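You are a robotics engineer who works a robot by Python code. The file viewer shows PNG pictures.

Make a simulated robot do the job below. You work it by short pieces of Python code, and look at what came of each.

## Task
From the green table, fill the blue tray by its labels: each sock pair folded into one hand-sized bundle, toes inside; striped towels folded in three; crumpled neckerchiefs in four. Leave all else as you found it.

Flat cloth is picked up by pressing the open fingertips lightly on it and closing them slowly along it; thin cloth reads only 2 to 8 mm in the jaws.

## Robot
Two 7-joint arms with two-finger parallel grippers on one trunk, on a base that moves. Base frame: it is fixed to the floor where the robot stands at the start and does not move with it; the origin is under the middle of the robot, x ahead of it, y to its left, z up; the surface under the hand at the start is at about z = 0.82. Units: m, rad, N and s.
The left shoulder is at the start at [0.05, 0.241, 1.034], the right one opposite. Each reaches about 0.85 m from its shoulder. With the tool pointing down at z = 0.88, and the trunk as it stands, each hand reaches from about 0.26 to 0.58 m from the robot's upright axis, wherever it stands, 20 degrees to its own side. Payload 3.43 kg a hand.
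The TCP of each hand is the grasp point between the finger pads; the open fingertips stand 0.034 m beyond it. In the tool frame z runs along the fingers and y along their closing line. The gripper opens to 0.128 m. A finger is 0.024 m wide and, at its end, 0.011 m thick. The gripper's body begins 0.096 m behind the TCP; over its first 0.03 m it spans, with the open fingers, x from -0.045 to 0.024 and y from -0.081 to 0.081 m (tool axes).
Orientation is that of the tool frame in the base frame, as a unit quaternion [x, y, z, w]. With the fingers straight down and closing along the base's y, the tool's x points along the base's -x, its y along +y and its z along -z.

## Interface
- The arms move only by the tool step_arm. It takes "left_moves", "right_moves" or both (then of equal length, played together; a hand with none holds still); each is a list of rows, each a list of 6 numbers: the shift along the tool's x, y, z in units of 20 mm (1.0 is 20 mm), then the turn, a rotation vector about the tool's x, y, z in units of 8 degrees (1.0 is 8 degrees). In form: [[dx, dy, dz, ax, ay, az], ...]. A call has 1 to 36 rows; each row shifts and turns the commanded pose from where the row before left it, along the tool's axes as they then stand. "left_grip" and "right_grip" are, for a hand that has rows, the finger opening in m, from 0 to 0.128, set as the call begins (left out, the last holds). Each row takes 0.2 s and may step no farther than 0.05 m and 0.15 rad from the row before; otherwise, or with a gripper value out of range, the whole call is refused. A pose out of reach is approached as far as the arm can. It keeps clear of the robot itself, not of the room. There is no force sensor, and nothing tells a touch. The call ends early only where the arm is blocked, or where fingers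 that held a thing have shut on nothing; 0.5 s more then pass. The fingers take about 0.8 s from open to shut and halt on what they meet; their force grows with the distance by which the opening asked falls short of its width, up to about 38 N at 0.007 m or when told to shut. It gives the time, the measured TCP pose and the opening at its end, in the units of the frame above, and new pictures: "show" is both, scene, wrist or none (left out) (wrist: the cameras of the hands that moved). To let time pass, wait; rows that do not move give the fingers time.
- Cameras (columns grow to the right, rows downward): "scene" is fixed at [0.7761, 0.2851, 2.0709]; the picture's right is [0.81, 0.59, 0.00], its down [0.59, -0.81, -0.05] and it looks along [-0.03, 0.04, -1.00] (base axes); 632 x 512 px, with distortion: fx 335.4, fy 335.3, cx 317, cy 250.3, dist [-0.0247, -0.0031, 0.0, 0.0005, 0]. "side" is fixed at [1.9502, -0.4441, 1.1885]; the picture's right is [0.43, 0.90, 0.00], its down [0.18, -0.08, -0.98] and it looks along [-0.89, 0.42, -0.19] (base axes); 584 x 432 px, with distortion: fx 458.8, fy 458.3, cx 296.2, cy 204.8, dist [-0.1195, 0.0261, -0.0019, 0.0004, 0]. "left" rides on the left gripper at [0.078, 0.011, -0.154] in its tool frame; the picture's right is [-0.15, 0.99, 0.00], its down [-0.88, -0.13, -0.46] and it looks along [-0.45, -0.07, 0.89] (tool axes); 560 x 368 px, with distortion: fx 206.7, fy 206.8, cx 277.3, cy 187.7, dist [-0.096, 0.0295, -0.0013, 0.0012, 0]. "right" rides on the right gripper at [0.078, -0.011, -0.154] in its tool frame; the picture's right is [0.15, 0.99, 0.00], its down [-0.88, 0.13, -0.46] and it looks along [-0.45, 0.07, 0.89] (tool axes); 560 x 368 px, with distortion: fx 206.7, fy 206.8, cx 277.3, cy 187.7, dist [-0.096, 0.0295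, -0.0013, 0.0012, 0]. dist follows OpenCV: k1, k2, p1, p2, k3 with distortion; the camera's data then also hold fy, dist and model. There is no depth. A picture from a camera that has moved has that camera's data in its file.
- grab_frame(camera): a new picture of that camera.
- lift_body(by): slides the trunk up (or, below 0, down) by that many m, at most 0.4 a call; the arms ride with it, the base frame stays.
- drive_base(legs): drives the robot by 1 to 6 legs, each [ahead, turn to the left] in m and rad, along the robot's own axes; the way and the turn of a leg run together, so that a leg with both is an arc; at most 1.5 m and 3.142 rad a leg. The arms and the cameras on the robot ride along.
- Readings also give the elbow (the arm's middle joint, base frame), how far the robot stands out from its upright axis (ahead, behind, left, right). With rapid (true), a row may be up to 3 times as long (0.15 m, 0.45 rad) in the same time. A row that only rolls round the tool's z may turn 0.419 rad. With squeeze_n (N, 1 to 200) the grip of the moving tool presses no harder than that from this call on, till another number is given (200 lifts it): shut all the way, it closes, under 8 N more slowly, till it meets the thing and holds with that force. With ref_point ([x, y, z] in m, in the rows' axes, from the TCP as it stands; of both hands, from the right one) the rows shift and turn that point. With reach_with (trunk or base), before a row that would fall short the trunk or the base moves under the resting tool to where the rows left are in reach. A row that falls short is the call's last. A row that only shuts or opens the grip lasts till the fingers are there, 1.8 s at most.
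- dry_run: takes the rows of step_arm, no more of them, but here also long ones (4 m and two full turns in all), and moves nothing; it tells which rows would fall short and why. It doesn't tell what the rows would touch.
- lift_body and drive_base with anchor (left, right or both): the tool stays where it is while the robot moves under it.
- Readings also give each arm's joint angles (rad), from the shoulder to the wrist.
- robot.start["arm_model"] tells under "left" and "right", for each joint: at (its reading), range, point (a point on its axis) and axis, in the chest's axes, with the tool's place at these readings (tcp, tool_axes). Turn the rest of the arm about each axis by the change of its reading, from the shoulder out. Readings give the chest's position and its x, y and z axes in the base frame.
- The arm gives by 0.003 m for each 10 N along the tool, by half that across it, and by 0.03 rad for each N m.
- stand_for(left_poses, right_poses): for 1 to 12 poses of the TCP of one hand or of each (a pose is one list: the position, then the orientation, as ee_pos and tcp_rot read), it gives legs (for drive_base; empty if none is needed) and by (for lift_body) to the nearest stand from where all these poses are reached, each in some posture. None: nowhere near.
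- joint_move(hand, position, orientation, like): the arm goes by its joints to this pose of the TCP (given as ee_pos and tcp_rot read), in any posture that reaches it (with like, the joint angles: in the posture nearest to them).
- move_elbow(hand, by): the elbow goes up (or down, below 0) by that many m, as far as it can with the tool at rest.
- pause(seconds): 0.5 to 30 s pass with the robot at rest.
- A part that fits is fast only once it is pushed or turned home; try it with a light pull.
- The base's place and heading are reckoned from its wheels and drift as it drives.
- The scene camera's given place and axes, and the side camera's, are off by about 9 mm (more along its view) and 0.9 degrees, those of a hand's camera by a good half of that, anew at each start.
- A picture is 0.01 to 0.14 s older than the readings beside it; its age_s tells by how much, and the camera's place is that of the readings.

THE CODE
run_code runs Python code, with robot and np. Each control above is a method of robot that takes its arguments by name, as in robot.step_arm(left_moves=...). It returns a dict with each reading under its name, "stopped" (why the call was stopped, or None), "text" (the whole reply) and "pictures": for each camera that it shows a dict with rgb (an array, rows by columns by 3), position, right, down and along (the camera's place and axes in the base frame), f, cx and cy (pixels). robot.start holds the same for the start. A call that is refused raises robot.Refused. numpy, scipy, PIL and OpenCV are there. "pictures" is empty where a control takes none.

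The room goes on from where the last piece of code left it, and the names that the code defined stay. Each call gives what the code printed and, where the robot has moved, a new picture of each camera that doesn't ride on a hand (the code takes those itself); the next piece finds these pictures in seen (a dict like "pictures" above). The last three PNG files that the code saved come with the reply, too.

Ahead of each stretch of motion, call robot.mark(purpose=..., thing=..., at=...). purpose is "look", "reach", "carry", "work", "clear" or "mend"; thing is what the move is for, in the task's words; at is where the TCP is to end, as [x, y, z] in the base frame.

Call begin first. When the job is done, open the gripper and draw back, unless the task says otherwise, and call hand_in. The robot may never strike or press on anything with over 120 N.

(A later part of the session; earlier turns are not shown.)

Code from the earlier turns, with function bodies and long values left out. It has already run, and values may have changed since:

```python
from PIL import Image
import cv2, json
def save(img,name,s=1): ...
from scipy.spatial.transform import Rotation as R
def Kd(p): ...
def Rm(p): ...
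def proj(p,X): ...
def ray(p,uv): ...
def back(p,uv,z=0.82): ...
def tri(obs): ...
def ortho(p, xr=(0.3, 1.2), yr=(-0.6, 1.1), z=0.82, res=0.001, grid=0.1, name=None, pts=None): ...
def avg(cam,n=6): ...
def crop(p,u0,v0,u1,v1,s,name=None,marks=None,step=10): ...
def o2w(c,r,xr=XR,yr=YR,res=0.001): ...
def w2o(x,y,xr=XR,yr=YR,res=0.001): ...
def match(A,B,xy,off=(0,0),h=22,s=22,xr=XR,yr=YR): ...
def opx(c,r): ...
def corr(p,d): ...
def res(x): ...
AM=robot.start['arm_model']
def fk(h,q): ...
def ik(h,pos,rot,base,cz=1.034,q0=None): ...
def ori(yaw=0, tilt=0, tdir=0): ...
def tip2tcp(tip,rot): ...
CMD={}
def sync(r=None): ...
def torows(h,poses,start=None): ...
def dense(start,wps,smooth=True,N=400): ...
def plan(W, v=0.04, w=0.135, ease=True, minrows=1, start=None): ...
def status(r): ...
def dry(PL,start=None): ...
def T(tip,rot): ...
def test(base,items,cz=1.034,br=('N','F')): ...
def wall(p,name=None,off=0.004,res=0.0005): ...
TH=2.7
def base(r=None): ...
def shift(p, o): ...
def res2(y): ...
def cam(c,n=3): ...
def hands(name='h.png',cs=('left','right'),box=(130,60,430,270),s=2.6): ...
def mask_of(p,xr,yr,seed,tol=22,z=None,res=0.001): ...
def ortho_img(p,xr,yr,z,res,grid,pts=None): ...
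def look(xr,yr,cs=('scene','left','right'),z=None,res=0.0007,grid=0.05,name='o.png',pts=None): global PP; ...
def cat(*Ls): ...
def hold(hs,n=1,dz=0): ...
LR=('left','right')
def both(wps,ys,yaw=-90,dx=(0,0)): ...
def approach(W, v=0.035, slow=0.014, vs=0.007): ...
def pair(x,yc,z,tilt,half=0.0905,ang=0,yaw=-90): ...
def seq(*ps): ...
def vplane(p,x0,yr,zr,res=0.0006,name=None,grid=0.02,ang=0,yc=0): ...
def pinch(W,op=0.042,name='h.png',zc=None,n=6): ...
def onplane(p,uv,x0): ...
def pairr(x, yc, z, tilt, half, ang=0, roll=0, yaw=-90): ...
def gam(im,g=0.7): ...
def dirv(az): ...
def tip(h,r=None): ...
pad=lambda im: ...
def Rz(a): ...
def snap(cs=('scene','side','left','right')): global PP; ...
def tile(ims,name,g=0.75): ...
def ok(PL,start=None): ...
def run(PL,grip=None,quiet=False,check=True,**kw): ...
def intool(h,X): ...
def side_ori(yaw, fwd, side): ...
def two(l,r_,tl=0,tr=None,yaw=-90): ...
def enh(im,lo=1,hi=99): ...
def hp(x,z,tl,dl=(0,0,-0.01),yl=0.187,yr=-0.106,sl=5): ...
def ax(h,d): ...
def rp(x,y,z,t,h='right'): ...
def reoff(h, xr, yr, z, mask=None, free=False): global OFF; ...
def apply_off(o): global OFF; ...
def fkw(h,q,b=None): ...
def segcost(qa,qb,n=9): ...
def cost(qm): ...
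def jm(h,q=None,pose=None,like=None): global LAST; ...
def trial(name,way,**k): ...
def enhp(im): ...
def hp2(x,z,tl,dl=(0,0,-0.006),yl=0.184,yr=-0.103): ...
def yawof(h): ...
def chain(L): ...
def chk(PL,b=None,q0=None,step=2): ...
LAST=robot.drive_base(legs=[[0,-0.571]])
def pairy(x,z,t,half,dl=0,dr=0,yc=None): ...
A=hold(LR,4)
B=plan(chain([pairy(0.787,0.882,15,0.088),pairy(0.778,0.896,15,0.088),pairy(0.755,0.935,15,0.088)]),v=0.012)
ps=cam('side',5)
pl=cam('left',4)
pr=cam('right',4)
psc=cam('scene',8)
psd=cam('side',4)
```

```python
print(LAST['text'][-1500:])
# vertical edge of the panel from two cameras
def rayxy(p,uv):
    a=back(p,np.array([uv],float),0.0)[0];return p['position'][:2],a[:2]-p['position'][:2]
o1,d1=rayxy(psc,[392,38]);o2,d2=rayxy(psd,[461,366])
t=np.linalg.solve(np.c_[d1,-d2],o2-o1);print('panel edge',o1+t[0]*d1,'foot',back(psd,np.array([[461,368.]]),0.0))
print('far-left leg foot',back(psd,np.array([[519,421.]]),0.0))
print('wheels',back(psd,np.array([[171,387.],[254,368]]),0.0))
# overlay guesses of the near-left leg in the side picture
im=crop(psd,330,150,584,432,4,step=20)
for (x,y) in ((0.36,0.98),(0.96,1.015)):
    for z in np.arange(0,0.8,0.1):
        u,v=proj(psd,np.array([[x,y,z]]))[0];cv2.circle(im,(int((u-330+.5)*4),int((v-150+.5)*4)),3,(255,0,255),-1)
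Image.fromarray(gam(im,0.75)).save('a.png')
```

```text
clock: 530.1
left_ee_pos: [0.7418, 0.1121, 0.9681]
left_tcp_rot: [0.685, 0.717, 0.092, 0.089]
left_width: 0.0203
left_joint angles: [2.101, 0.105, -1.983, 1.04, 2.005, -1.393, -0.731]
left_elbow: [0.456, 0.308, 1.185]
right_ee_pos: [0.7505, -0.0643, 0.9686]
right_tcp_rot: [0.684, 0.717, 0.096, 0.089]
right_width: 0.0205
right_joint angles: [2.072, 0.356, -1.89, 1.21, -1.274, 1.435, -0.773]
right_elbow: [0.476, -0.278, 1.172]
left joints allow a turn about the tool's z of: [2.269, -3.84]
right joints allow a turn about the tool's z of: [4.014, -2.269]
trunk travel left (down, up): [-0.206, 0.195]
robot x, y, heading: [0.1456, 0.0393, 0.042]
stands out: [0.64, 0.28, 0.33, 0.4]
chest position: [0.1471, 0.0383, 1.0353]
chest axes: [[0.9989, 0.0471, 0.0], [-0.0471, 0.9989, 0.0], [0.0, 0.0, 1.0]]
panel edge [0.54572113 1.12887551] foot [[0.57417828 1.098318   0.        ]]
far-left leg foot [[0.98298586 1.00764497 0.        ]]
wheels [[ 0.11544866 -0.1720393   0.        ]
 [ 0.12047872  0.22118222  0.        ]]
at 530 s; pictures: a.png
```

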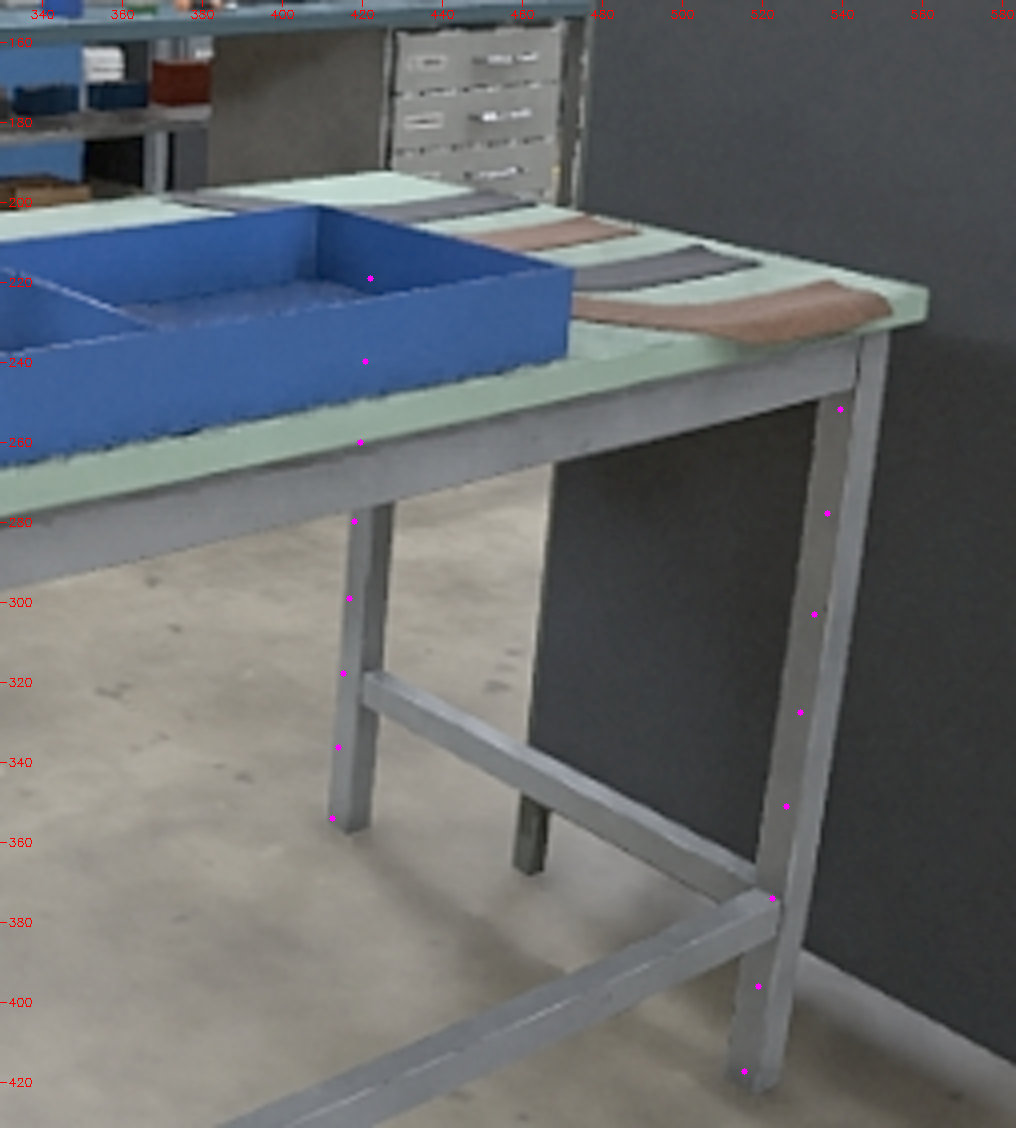

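```python
def elbow(h,q,b):
    e=fk(h,q)[2];e=np.array(e)
    if e.ndim>1: e=e[3]
    return Rz(np.degrees(b[2])).apply(e)+[b[0],b[1],1.034] if isinstance(Rz(0),R) else e
B1=(0.13,0.668,0.0)
ql=np.array(LAST['left_joint angles']);qr=np.array(LAST['right_joint angles'])
tests={'left':[((0.83,0.935,0.826),ori(-180,t,0)) for t in (15,22,28)]+[((0.525,0.962,0.826),ori(-180,22,0))]+[((0.975,0.92,0.83),ori(-180,t,0)) for t in (48,52,56)]+[((0.672,0.947,0.83),ori(-180,54,0))],
 'right':[((0.716,0.696,0.824),ori(0,t,0)) for t in (0,8,15)]+[((0.411,0.723,0.824),ori(0,10,0))]+[((0.868,0.688,0.829),ori(0,t,0)) for t in (38,44,48)]+[((0.565,0.715,0.829),ori(0,44,0)),((0.497,0.786,0.82),ori(-31)),((0.65,0.773,0.82),ori(-31)),((0.93,0.31,0.94),ori(-88,40,0)),((0.92,0.47,0.94),ori(-88,40,0))]}
for h in LR:
    for tp,ro in tests[h]:
        q,e=ik(h,*T(tp,ro),B1,q0=ql if h=='left' else qr);print(h,tp,round(e,3),np.round(q,2))
print(AM['left']['range'],AM['right']['range'])
```

```text
left (0.83, 0.935, 0.826) 0.0 [ 1.8   0.38 -1.98  0.74  1.87 -1.27 -2.82]
left (0.83, 0.935, 0.826) 0.0 [ 1.86  0.51 -2.03  1.03  1.78 -1.1  -2.65]
left (0.83, 0.935, 0.826) 0.0 [ 1.92  0.58 -2.1   1.21  1.68 -0.96 -2.51]
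left (0.525, 0.962, 0.826) 0.0 [ 2.23  1.36 -2.09  2.42  1.42 -1.36 -2.08]
left (0.975, 0.92, 0.83) 0.0 [ 1.67  0.28 -2.08  0.59  1.69 -0.6  -2.69]
left (0.975, 0.92, 0.83) 0.0 [ 1.71  0.32 -2.2   0.73  1.58 -0.48 -2.47]
left (0.975, 0.92, 0.83) 0.0 [ 1.77  0.31 -2.39  0.84  1.43 -0.35 -2.17]
left (0.672, 0.947, 0.83) 0.0 [ 2.23  1.1  -2.5   2.32  0.48 -0.95 -1.46]
right (0.716, 0.696, 0.824) 0.001 [ 1.74 -0.24 -1.81  0.47 -1.25  1.6  -2.45]
right (0.716, 0.696, 0.824) 0.0 [ 1.81 -0.08 -1.83  0.88 -1.32  1.43 -2.22]
right (0.716, 0.696, 0.824) 0.0 [ 1.86 -0.01 -1.87  1.1  -1.41  1.31 -2.06]
right (0.411, 0.723, 0.824) 0.0 [ 2.04 -0.01 -1.68  2.04 -1.36  1.34 -1.13]
right (0.868, 0.688, 0.829) 0.0 [ 1.77 -0.15 -2.06  0.74 -1.6   0.96 -2.13]
right (0.868, 0.688, 0.829) 0.0 [ 1.82 -0.11 -2.15  0.92 -1.74  0.88 -1.9 ]
right (0.868, 0.688, 0.829) 0.0 [ 1.85 -0.11 -2.21  1.01 -1.84  0.83 -1.73]
right (0.565, 0.715, 0.829) 0.0 [ 2.14 -0.1  -1.97  2.06 -1.93  1.34 -0.9 ]
right (0.497, 0.786, 0.82) 0.0 [ 1.91 -0.14 -1.74  1.45 -1.2   1.4  -1.07]
right (0.65, 0.773, 0.82) 0.0 [ 1.79 -0.3  -1.8   0.7  -1.22  1.54 -1.63]
right (0.93, 0.31, 0.94) 0.0 [ 1.84  0.45 -1.87  0.54 -1.35  0.99 -1.53]
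right (0.92, 0.47, 0.94) 0.0 [ 1.91  0.28 -1.95  0.78 -1.48  0.99 -1.07]
[[-1.15192, 2.96706], [-0.40143, 2.56563], [-2.56563, 2.56563], [0.03491, 2.51327], [-2.86234, 2.86234], [-2.00713, 2.00713], [-3.00197, 3.00197]] [[-1.15192, 2.96706], [-0.40143, 2.56563], [-2.56563, 2.56563], [0.03491, 2.51327], [-2.86234, 2.86234], [-2.00713, 2.00713], [-3.00197, 3.00197]]
at 530 s; pictures: none, as the robot has not moved
```

```python
robot.mark(purpose='clear',thing='white striped towel',at=[0.53,0.11,0.99])
W={'left':[T((0.535,0.27,0.955),ori(TH,6,TH))],'right':[T((0.55,-0.02,0.955),ori(TH-10,6,TH))]}
PL=plan(W,v=0.035,w=0.13);chk(PL);print(len(PL['left']))
r=run(PL,grip={'left':0.046,'right':0.046})
ps=cam('scene',4);Image.fromarray(ortho_img(ps,(0.70,1.08),(-0.2,0.26),0.85,0.0005,0.05)).save('a.png')
robot.mark(purpose='reach',thing='black socks',at=[0.55,0.80,0.99])
LAST=robot.drive_base(legs=[[0,1.535]]);sync();status(LAST)
```

```text
left err 0.0 elbow [1.1, 1.29, 1.45, 1.59, 1.72, 1.83, 1.94, 1.96] q [ 2.68  0.73 -2.29  1.96  2.23 -1.39  0.9 ]
right err 0.0 elbow [1.24, 1.37, 1.48, 1.57, 1.65, 1.73, 1.8, 1.81] q [ 2.16  0.47 -1.64  1.81 -1.11  1.62 -1.63]
14
left tip [0.5349 0.2702 0.9555] err mm [-0.1  0.2  0.5] deg 0.1 w 0.0462 q [2.56, 0.79, -2.14, 1.96, 2.15, -1.48, 0.96] el [0.31, 0.497, 1.221]
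right tip [ 0.5497 -0.0202  0.9555] err mm [-0.4 -0.1  0.5] deg 0.3 w 0.0465 q [2.17, 0.47, -1.64, 1.82, -1.11, 1.61, -1.63] el [0.451, -0.312, 1.193]
t 533.4 base [0.1456, 0.0393, 0.042] chest [0.1472, 0.0383, 1.0344] stopped None
left tip [-0.0588  0.4405  0.9552] err mm [0. 0. 0.] deg 0.0 w 0.0462 q [2.56, 0.79, -2.13, 1.96, 2.15, -1.48, 0.96] el [-0.299, 0.232, 1.221]
right tip [0.2317 0.4371 0.9553] err mm [0. 0. 0.] deg 0.0 w 0.0465 q [2.16, 0.47, -1.64, 1.81, -1.11, 1.61, -1.63] el [0.516, 0.319, 1.193]
t 537.6 base [0.1453, 0.0412, 1.557] chest [0.1471, 0.0384, 1.0344] stopped None
at 538 s; pictures: scene, side, a.png
```

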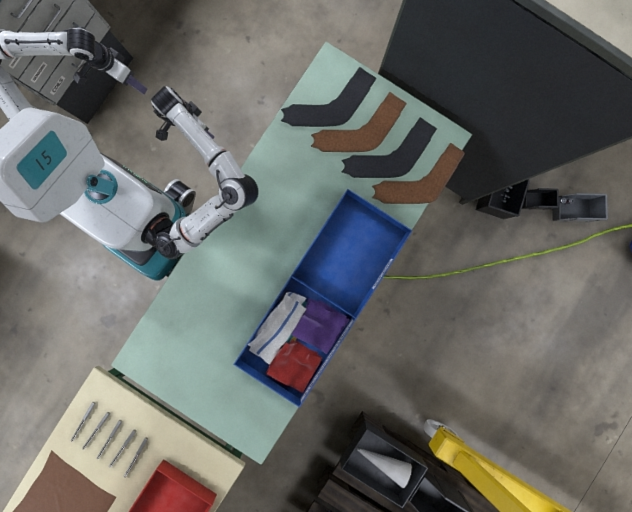

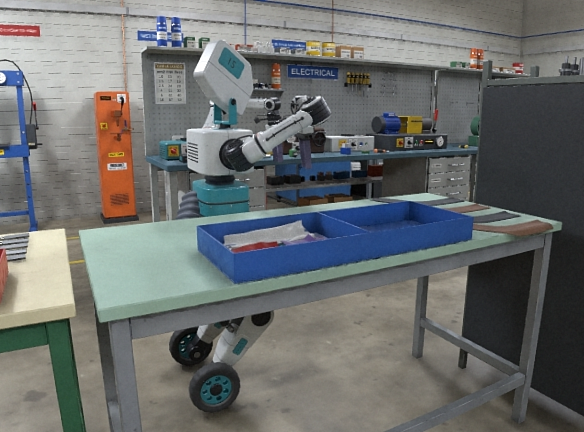

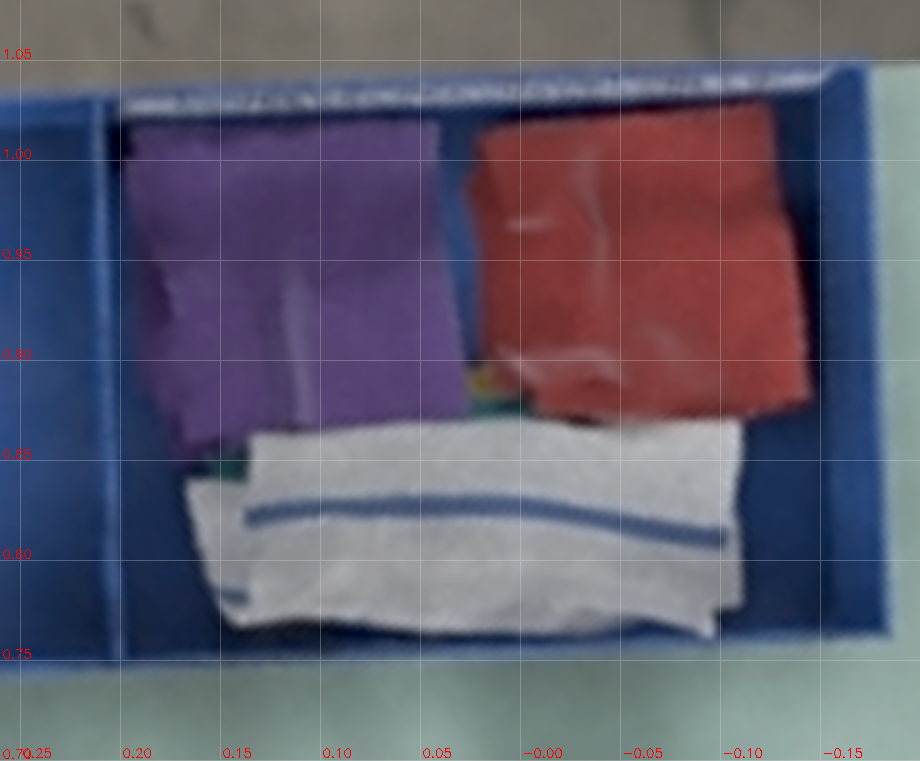

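```python
look((0.25,0.75),(0.45,1.1),cs=('scene','right'),z=0.821,res=0.00085)
print(base())
o=reoff('right',(0.36,0.62),(0.62,1.02),0.822,free=False)
```

```text
(0.1471, 0.0384, np.float64(1.5539962273774024))
drift [0.   0.   0.04] cost 0.827 was 0.865
at 538 s; pictures: o.png
```

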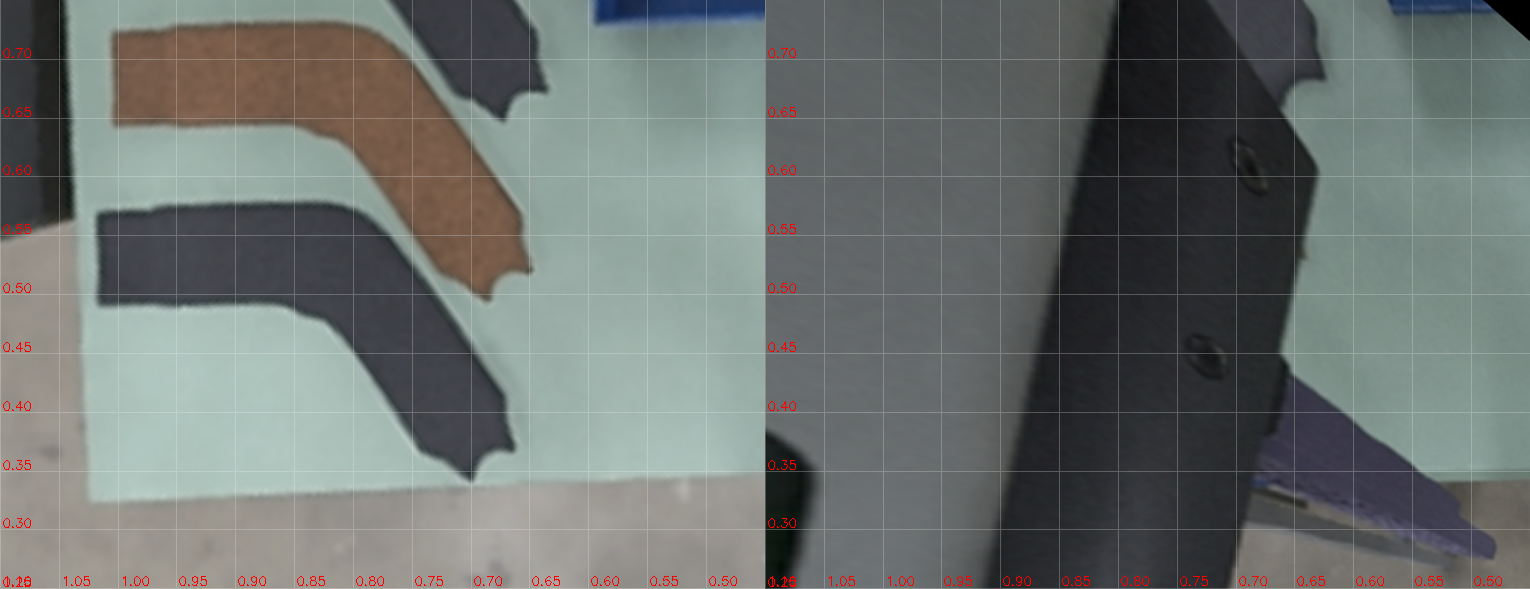

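```python
robot.mark(purpose='reach',thing='black socks',at=[0.53,0.75,0.99])
LAST=robot.drive_base(legs=[[0.63,0.048],[0,-1.60]]);sync();status(LAST);print(LAST['text'][:300])
look((0.30,1.05),(0.50,1.1),cs=('scene','left','right'),z=0.822,res=0.00115)
```

```text
left tip [0.5389 0.8946 0.9552] err mm [0. 0. 0.] deg 0.0 w 0.0462 q [2.56, 0.79, -2.13, 1.96, 2.15, -1.48, 0.96] el [0.325, 1.131, 1.22]
right tip [0.5413 0.6038 0.955 ] err mm [0. 0. 0.] deg 0.0 w 0.0465 q [2.16, 0.47, -1.64, 1.82, -1.11, 1.61, -1.63] el [0.43, 0.316, 1.193]
t 545.1 base [0.1434, 0.679, 0.007] chest [0.1414, 0.68, 1.0344] stopped None
clock: 545.1
left_ee_pos: [0.5354, 0.8945, 0.989]
left_tcp_rot: [0.0, 0.999, 0.001, 0.052]
left_width: 0.0462
left_joint angles: [2.559, 0.792, -2.133, 1.96, 2.154, -1.482, 0.965]
left_elbow: [0.325, 1.131, 1.22]
right_ee_pos: [0.5377, 0.6038, 0.9888]
right_tcp_rot: [0.085, 0.995, 0.005, 0.053]
righ
at 545 s; pictures: scene, side, o.png
```

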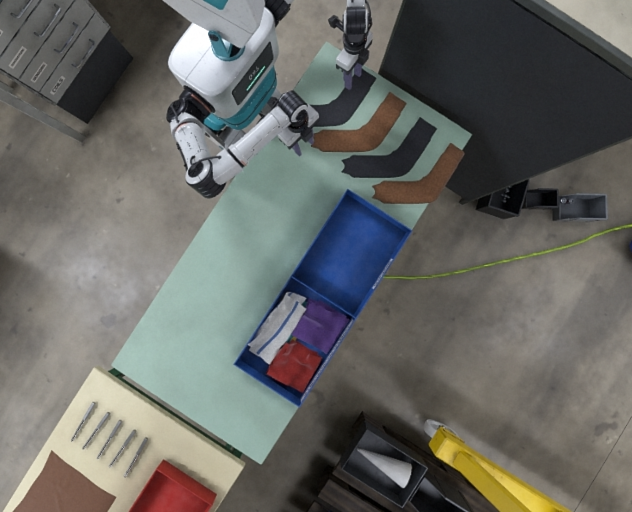

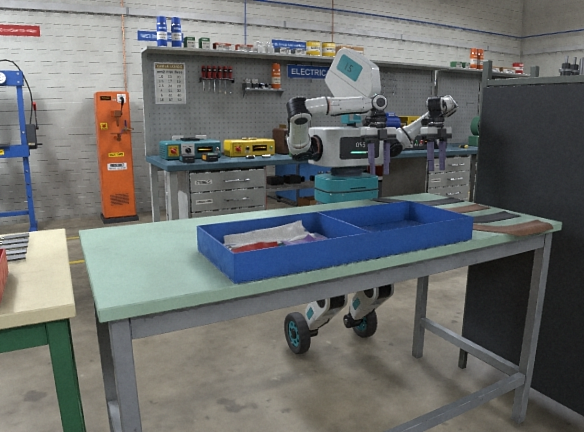

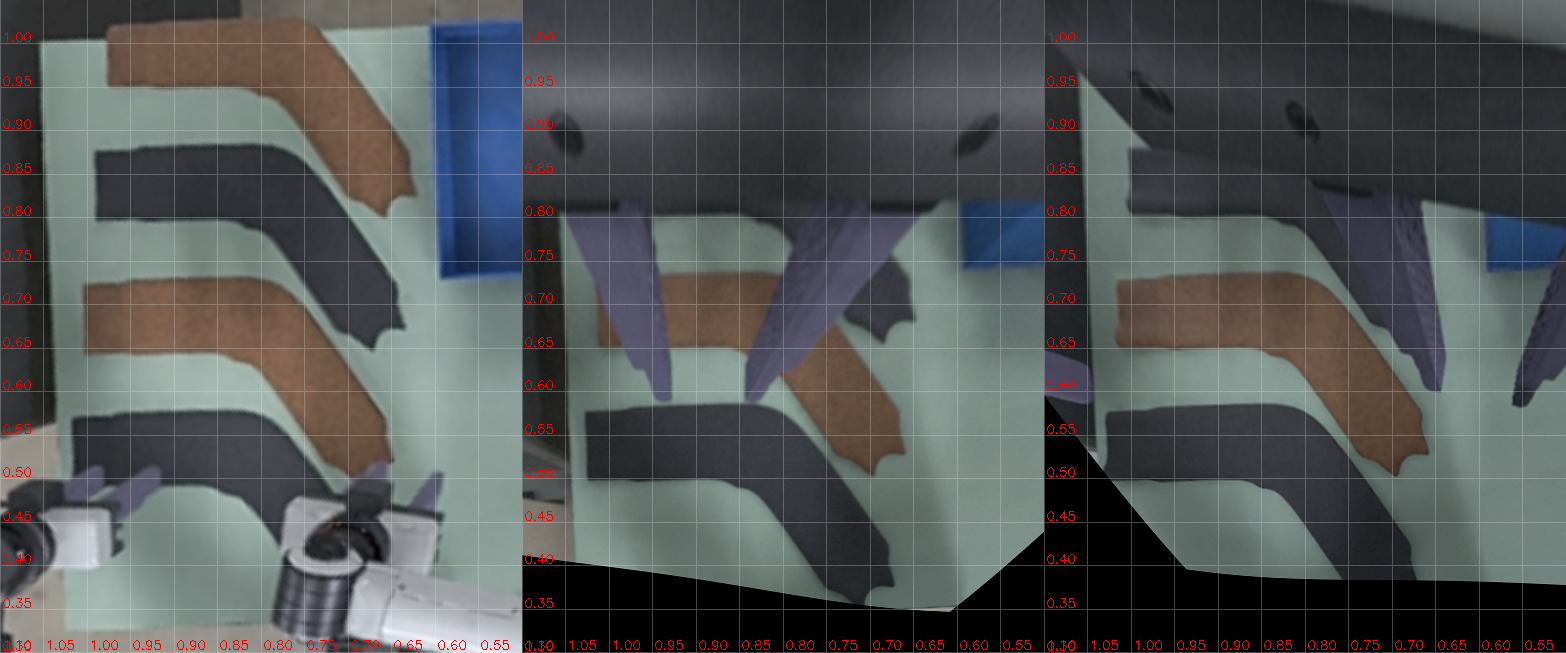

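```python
o=reoff('right',(0.52,0.72),(0.72,1.0),0.822,free=True)
o2=reoff('left',(0.51,0.585),(0.64,1.02),0.822,free=True)
apply_off(o)
look((0.35,0.9),(0.60,1.06),cs=('scene','left','right'),z=0.822,res=0.0009)
```

```text
drift [-0.0072 -0.0075 -0.0046] cost 0.009 was 0.035
drift [-0.0082 -0.0061 -0.0108] cost 0.029 was 0.106
OFF [-0.0129 -0.007   0.0006]
at 545 s; pictures: o.png
```

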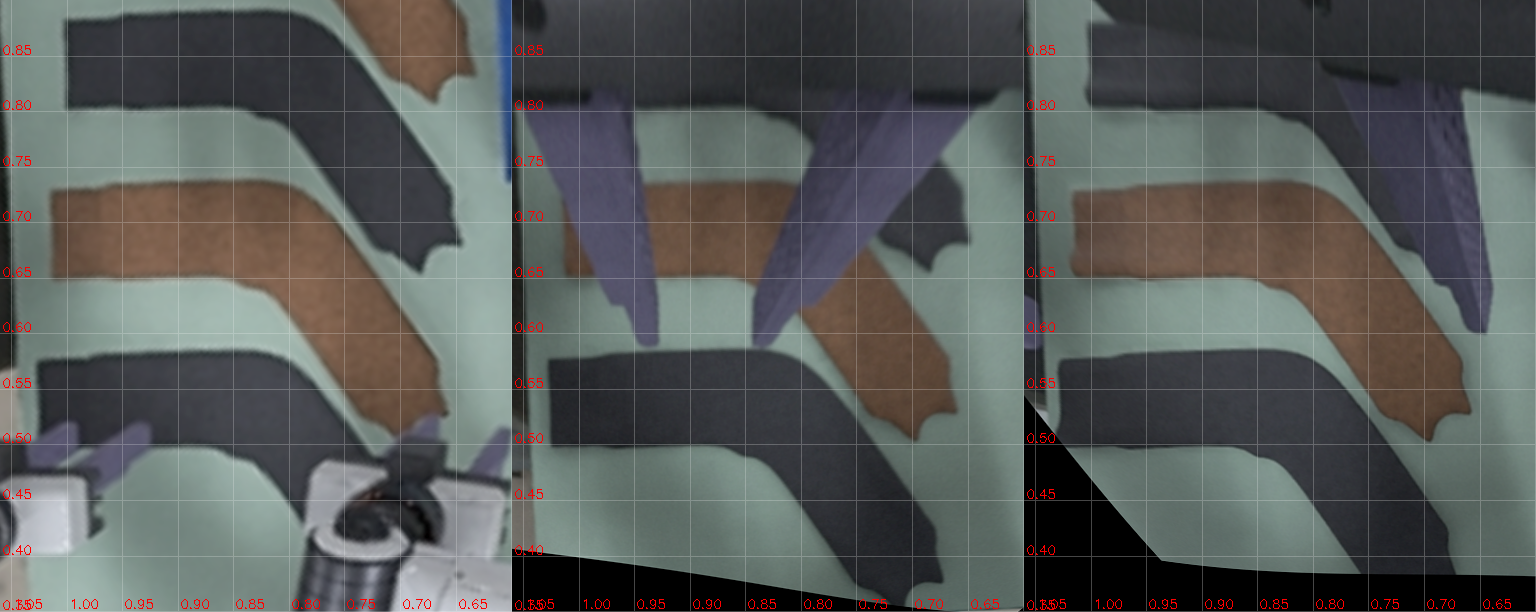

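```python
pl=cam('left',5);pr=cam('right',5)
tile([np.rot90(crop(pl,140,20,440,230,2.6,step=0),2),np.rot90(crop(pr,240,20,540,230,2.6,step=0),2)],'a.png',g=0.6)
def chk2(PL,step=2,edge=(0.555,1.14)):
    for h in PL:
        q=np.array(LAST[h+'_joint angles']);o=[];els=[]
        for p,r in PL[h][::step]+[PL[h][-1]]:
            q,e=ik(h,p,r,base(),q0=q);o.append(round(float(e),3));els.append(np.round(fkw(h,q)[2],2).tolist())
        print(h,'err',max(o),'q',np.round(q,2))
        if h=='left': print(' elbow',els,'min gap',round(min(np.hypot(max(edge[0]-e[0],0),edge[1]-e[1]) for e in els),3))
def zt(t): return 0.0115*np.sin(np.radians(t))
TL,TR=20,10
PLg=np.array([0.832,0.942]);PRg=np.array([0.716,0.712])
W={'left':[T((0.72,0.925,0.925),ori(0,15,0)),T((*PLg,0.855),ori(0,TL,0))],'right':[T((0.66,0.68,0.92),ori(-5,9,0)),T((*PRg,0.853),ori(0,TR,0))]}
PL=plan(W,v=0.035);chk2(PL);dry(PL)
ps=cam('scene',4);Image.fromarray(ortho_img(ps,(0.60,0.92),(0.60,1.04),0.822,0.0005,0.05,pts=[PLg+[0,d] for d in(-.028,.028)]+[PRg+[0,d] for d in(-.028,.028)])).save('b.png')
```

```text
left err 0.0 q [ 1.97  0.45 -2.17  1.    1.95 -1.13  0.44]
 elbow [[0.33, 1.13, 1.22], [0.36, 1.11, 1.21], [0.39, 1.1, 1.2], [0.42, 1.07, 1.18], [0.45, 1.05, 1.15], [0.46, 1.04, 1.14]] min gap 0.138
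right err 0.0 q [ 1.86 -0.04 -1.79  0.99 -1.35  1.45 -2.14]
every row is in reach
at 545 s; pictures: scene, side, a.png, b.png
```

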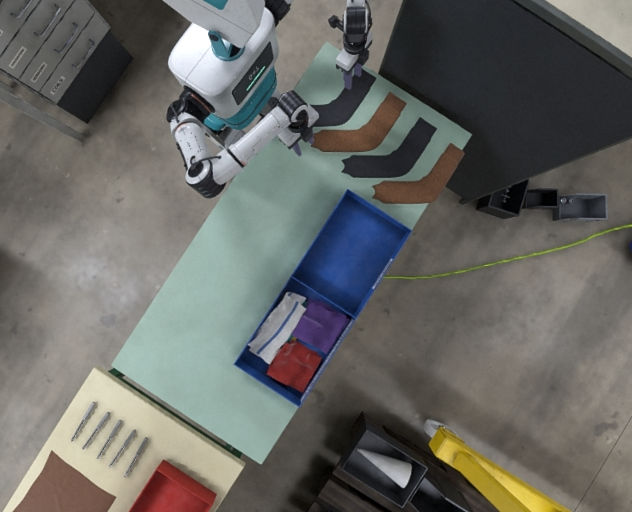

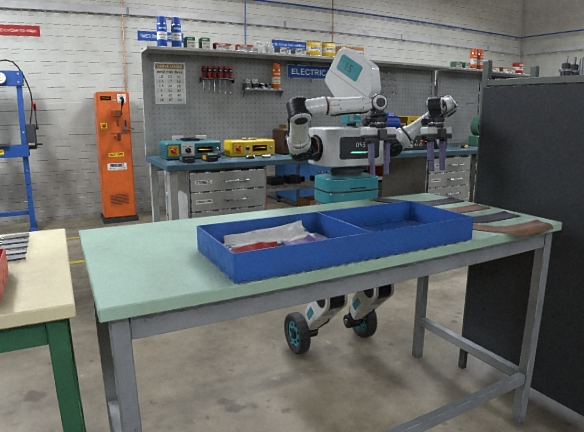

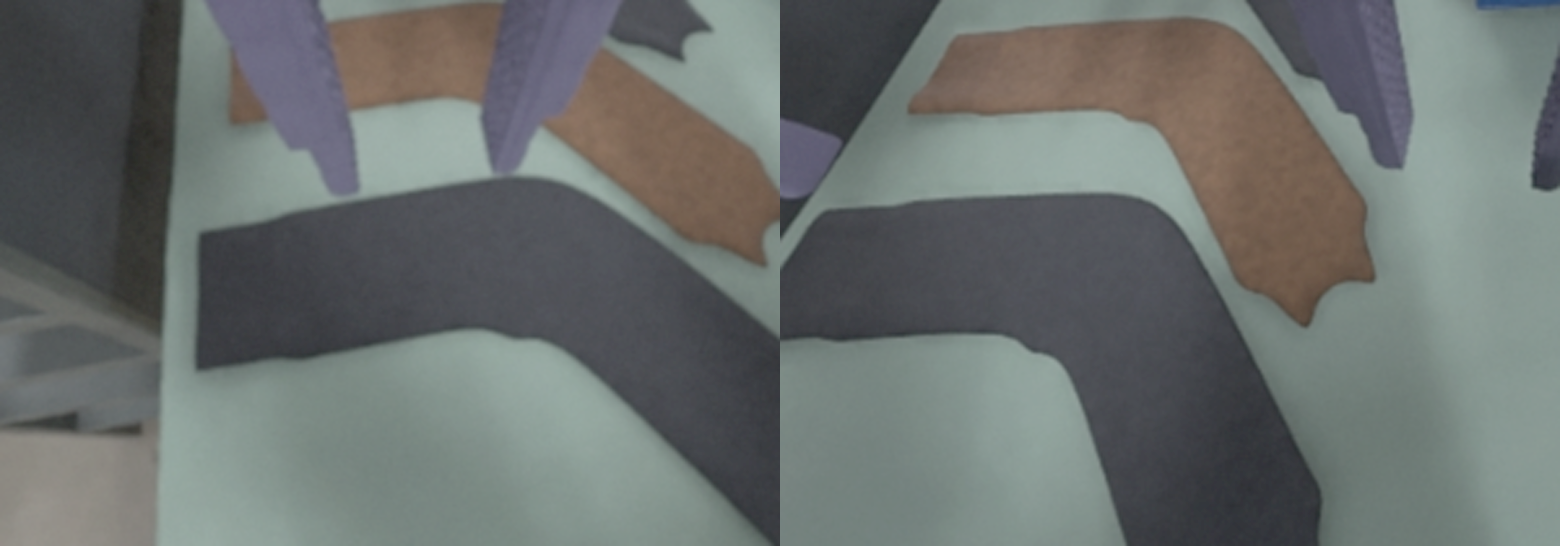

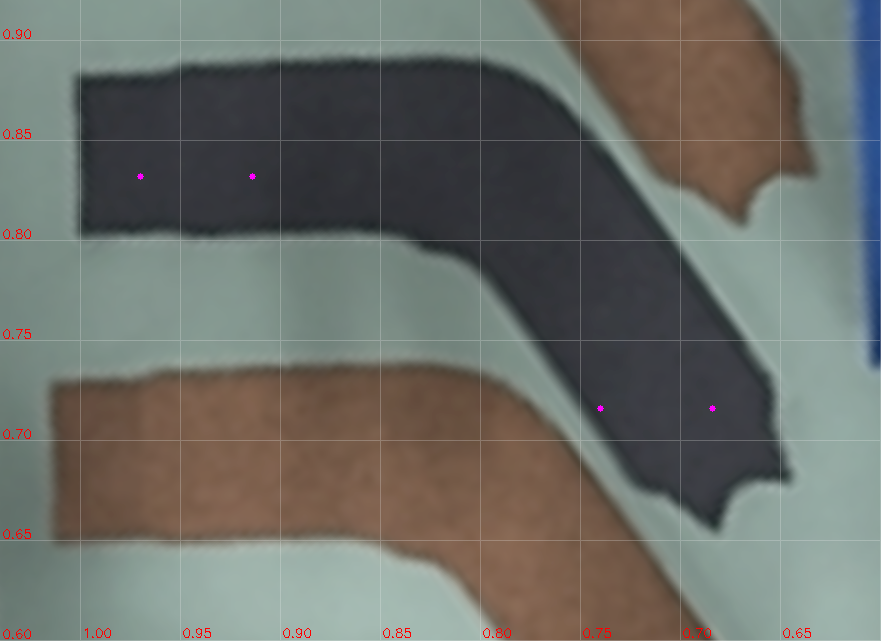

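```python
def otl(yaw,t): return ori(yaw,t,yaw)   # lean about the closing line
YL,YR=-10,-22;TL,TR=20,10
PLg=np.array([0.833,0.938]);PRg=np.array([0.725,0.706])
robot.mark(purpose='reach',thing='far black sock',at=[0.77,0.82,0.853])
W={'left':[T((0.73,0.92,0.915),otl(-6,15)),T((*PLg,0.8185+zt(TL)),otl(YL,TL))],'right':[T((0.665,0.675,0.915),otl(-17,9)),T((*PRg,0.8185+zt(TR)),otl(YR,TR))]}
PL=approach(W,v=0.035);chk2(PL)
r=run(PL,grip={'left':0.046,'right':0.046})
hands()
```

```text
left err 0.0 q [ 1.9   0.48 -2.14  1.    1.96 -1.07  0.25]
 elbow [[0.33, 1.13, 1.22], [0.36, 1.11, 1.21], [0.39, 1.1, 1.2], [0.41, 1.08, 1.18], [0.44, 1.06, 1.15], [0.46, 1.05, 1.12], [0.46, 1.05, 1.12], [0.46, 1.05, 1.12], [0.46, 1.05, 1.12]] min gap 0.131
right err 0.0 q [ 1.82 -0.11 -1.86  0.89 -1.35  1.45 -1.8 ]
left tip [0.8333 0.9377 0.8261] err mm [ 0.2 -0.2  3.6] deg 0.4 w 0.0462 q [1.9, 0.49, -2.11, 1.0, 1.94, -1.08, 0.25] el [0.46, 1.053, 1.115]
right tip [0.7248 0.7056 0.824 ] err mm [-0.2 -0.4  3.5] deg 0.1 w 0.0462 q [1.81, -0.1, -1.84, 0.88, -1.37, 1.46, -1.8] el [0.491, 0.491, 1.103]
t 548.3 base [0.1435, 0.679, 0.007] chest [0.1406, 0.6797, 1.0347] stopped None
at 548 s; pictures: scene, side, h.png
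```

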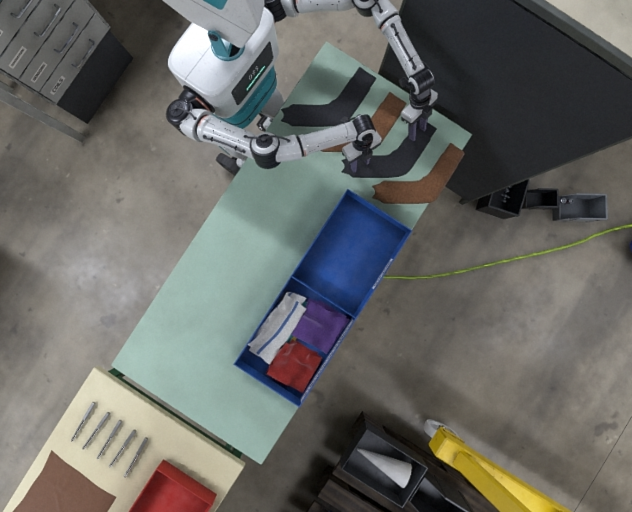

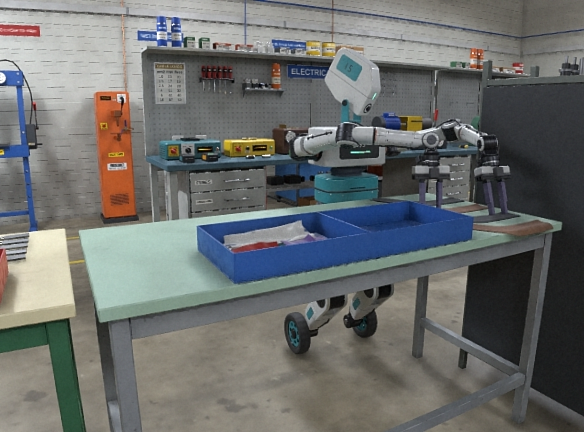

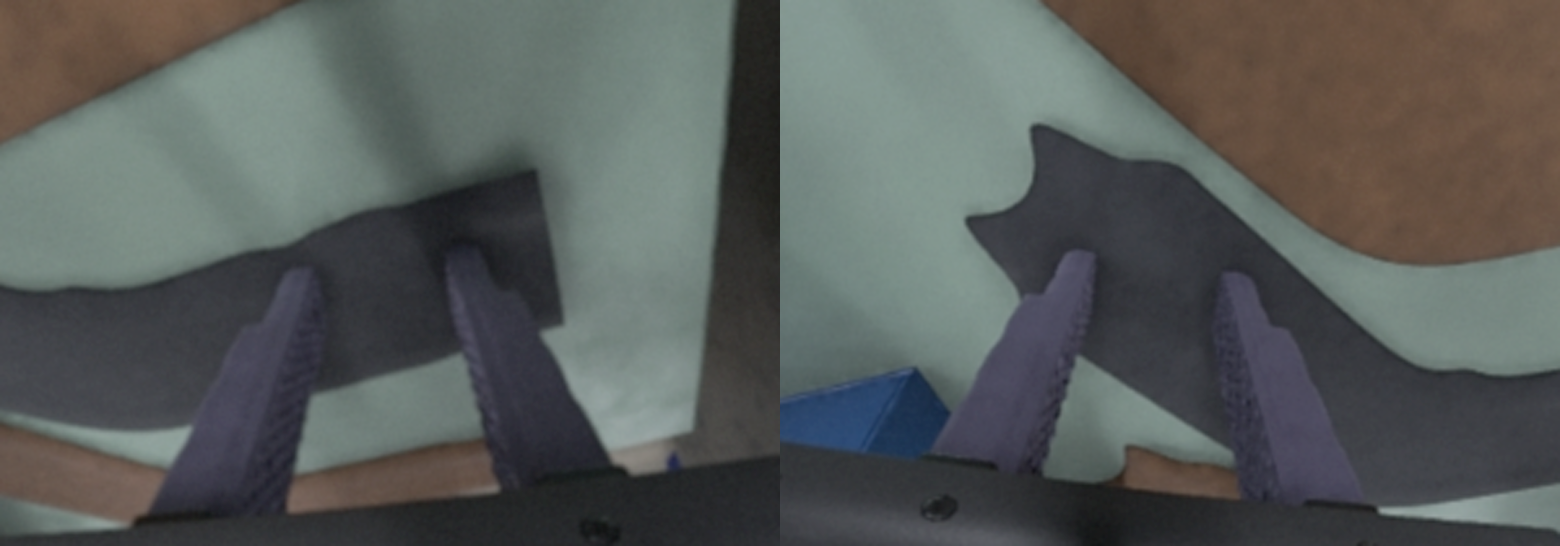

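```python
def slide(h,d,n,m):
    p,ro=CMD[h];y=ro.apply([0,1,0]);y[2]=0
    return [(p+y*d*min(1,(i+1)/n),ro) for i in range(m)]
robot.mark(purpose='reach',thing='far black sock',at=[0.77,0.82,0.853])
PL={'left':slide('left',-0.02,4,7),'right':slide('right',0.02,4,7)}
r=run(PL,grip={'left':0,'right':0},squeeze_n=25,check=False)
hands()
ps=cam('scene',4);Image.fromarray(ortho_img(ps,(0.60,0.95),(0.60,1.04),0.822,0.0005,0.05)).save('b.png')
```

```text
left tip [0.83   0.9185 0.8262] err mm [0.3 0.1 3.7] deg 0.3 w 0.0032 q [1.9, 0.47, -2.11, 1.03, 1.92, -1.08, 0.31] el [0.463, 1.046, 1.117]
right tip [0.7322 0.7237 0.8241] err mm [-0.4 -0.9  3.6] deg 0.5 w 0.004 q [1.79, -0.2, -1.84, 0.74, -1.37, 1.48, -1.84] el [0.486, 0.519, 1.095]
t 550.4 base [0.1435, 0.679, 0.007] chest [0.1406, 0.6795, 1.0344] stopped None
at 550 s; pictures: scene, side, h.png, b.png
```

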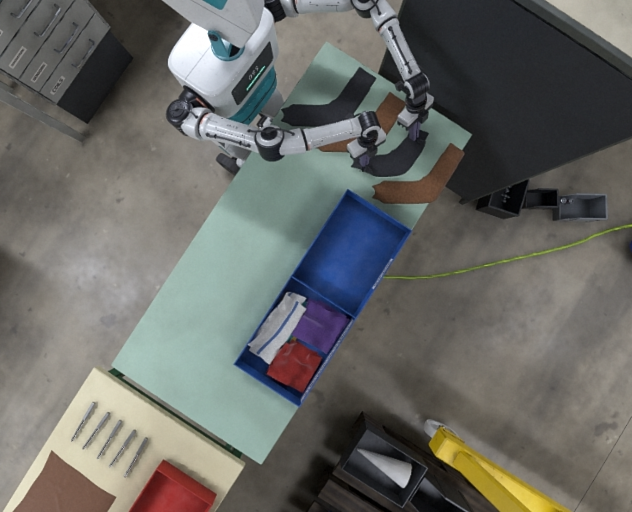

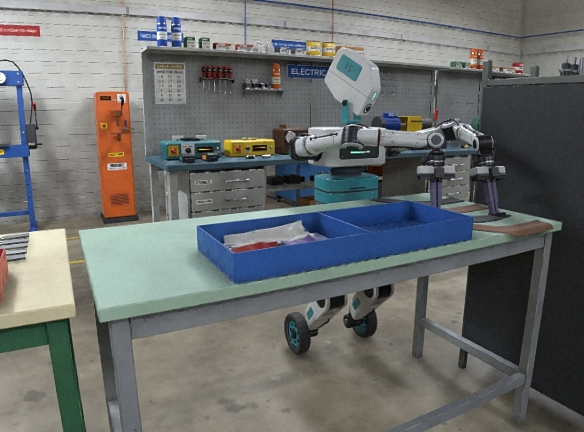

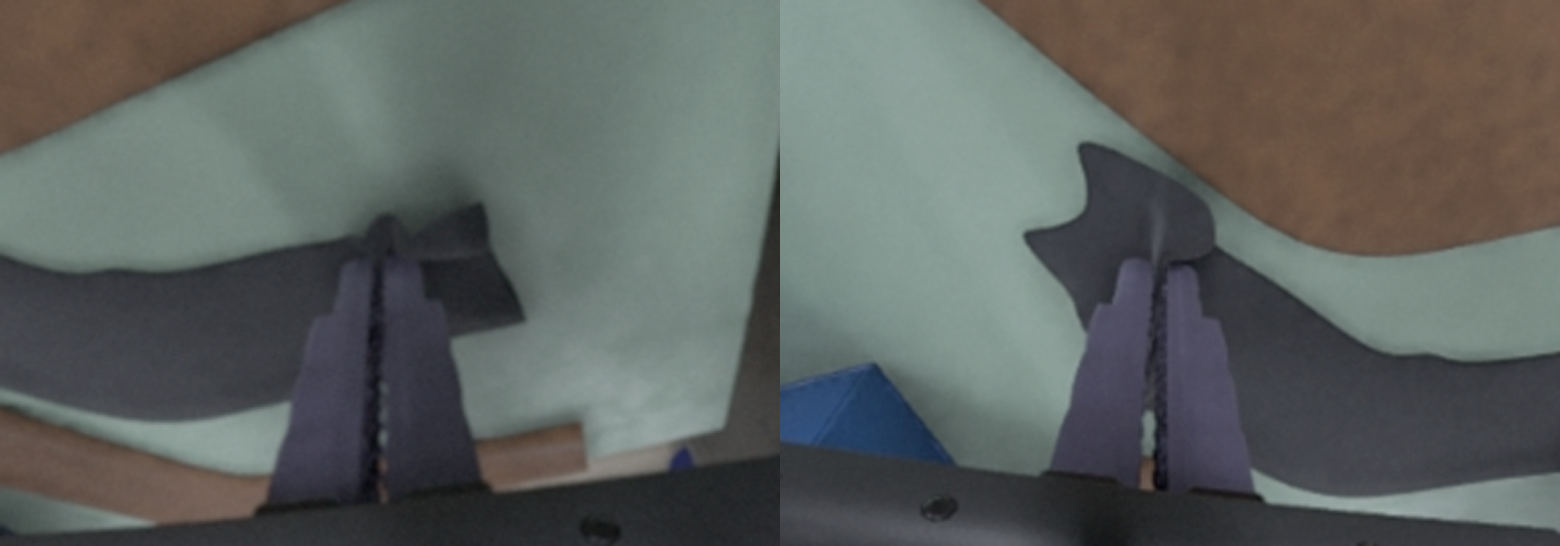

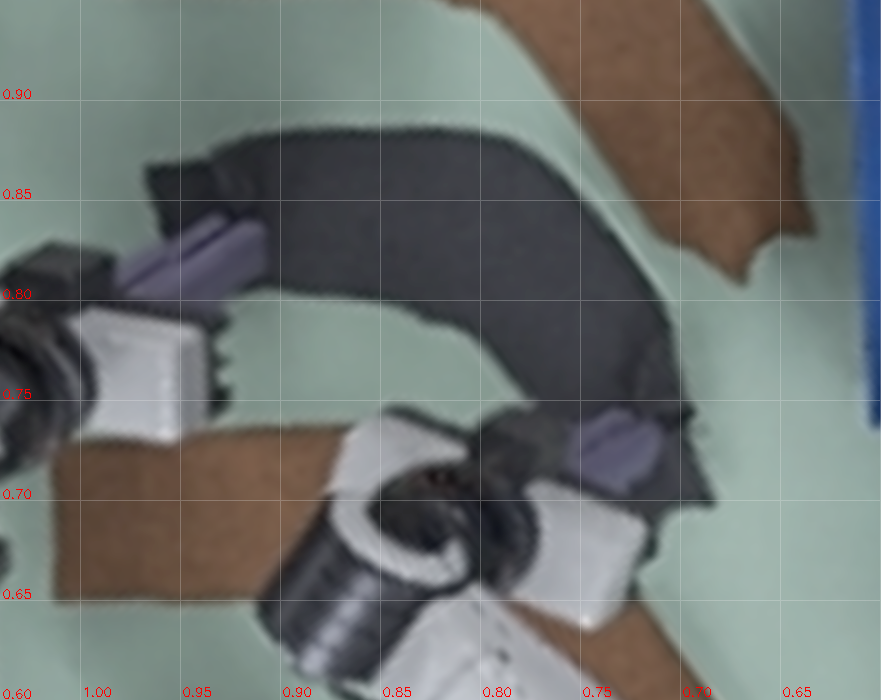

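```python
G0={h:CMD[h] for h in LR}
def sh(d,G=None):
    G=G or G0;return {h:(G[h][0]+np.array(d,float),G[h][1]) for h in G}
robot.mark(purpose='carry',thing='far black sock',at=[0.48,0.85,0.86])
W=chain([sh((-0.003,0,0.04)),sh((-0.05,0.005,0.105)),sh((-0.15,0.014,0.125)),sh((-0.215,0.02,0.112))])
PL=plan(W,v=0.022);chk2(PL)
r=run(PL)
hands(box=(100,30,460,290),s=2.15)
ps=cam('scene',4);tile([ortho_img(ps,(0.32,0.78),(0.62,1.06),0.822,0.0007,0.05),crop(cam('side',3),380,130,540,250,5,step=0)],'b.png',g=1)
```

```text
left err 0.0 q [ 2.46  0.98 -2.13  1.98  1.84 -1.33  0.71]
 elbow [[0.46, 1.05, 1.12], [0.45, 1.05, 1.14], [0.44, 1.06, 1.16], [0.41, 1.08, 1.18], [0.39, 1.11, 1.18], [0.36, 1.13, 1.19], [0.33, 1.15, 1.18], [0.31, 1.17, 1.17], [0.31, 1.17, 1.17]] min gap 0.131
right err 0.0 q [ 2.15 -0.01 -1.63  1.57 -1.15  1.58 -1.2 ]
left tip [0.6145 0.9377 0.935 ] err mm [ 0.  -0.6  0.6] deg 0.3 w 0.0032 q [2.46, 0.98, -2.12, 1.98, 1.84, -1.33, 0.72] el [0.316, 1.17, 1.171]
right tip [0.5172 0.7441 0.9323] err mm [-0.4 -0.5 -0.2] deg 0.3 w 0.004 q [2.16, -0.01, -1.64, 1.58, -1.14, 1.57, -1.2] el [0.45, 0.462, 1.206]
t 553.9 base [0.1435, 0.679, 0.007] chest [0.1415, 0.6798, 1.0338] stopped None
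at 554 s; pictures: scene, side, h.png, b.png
```

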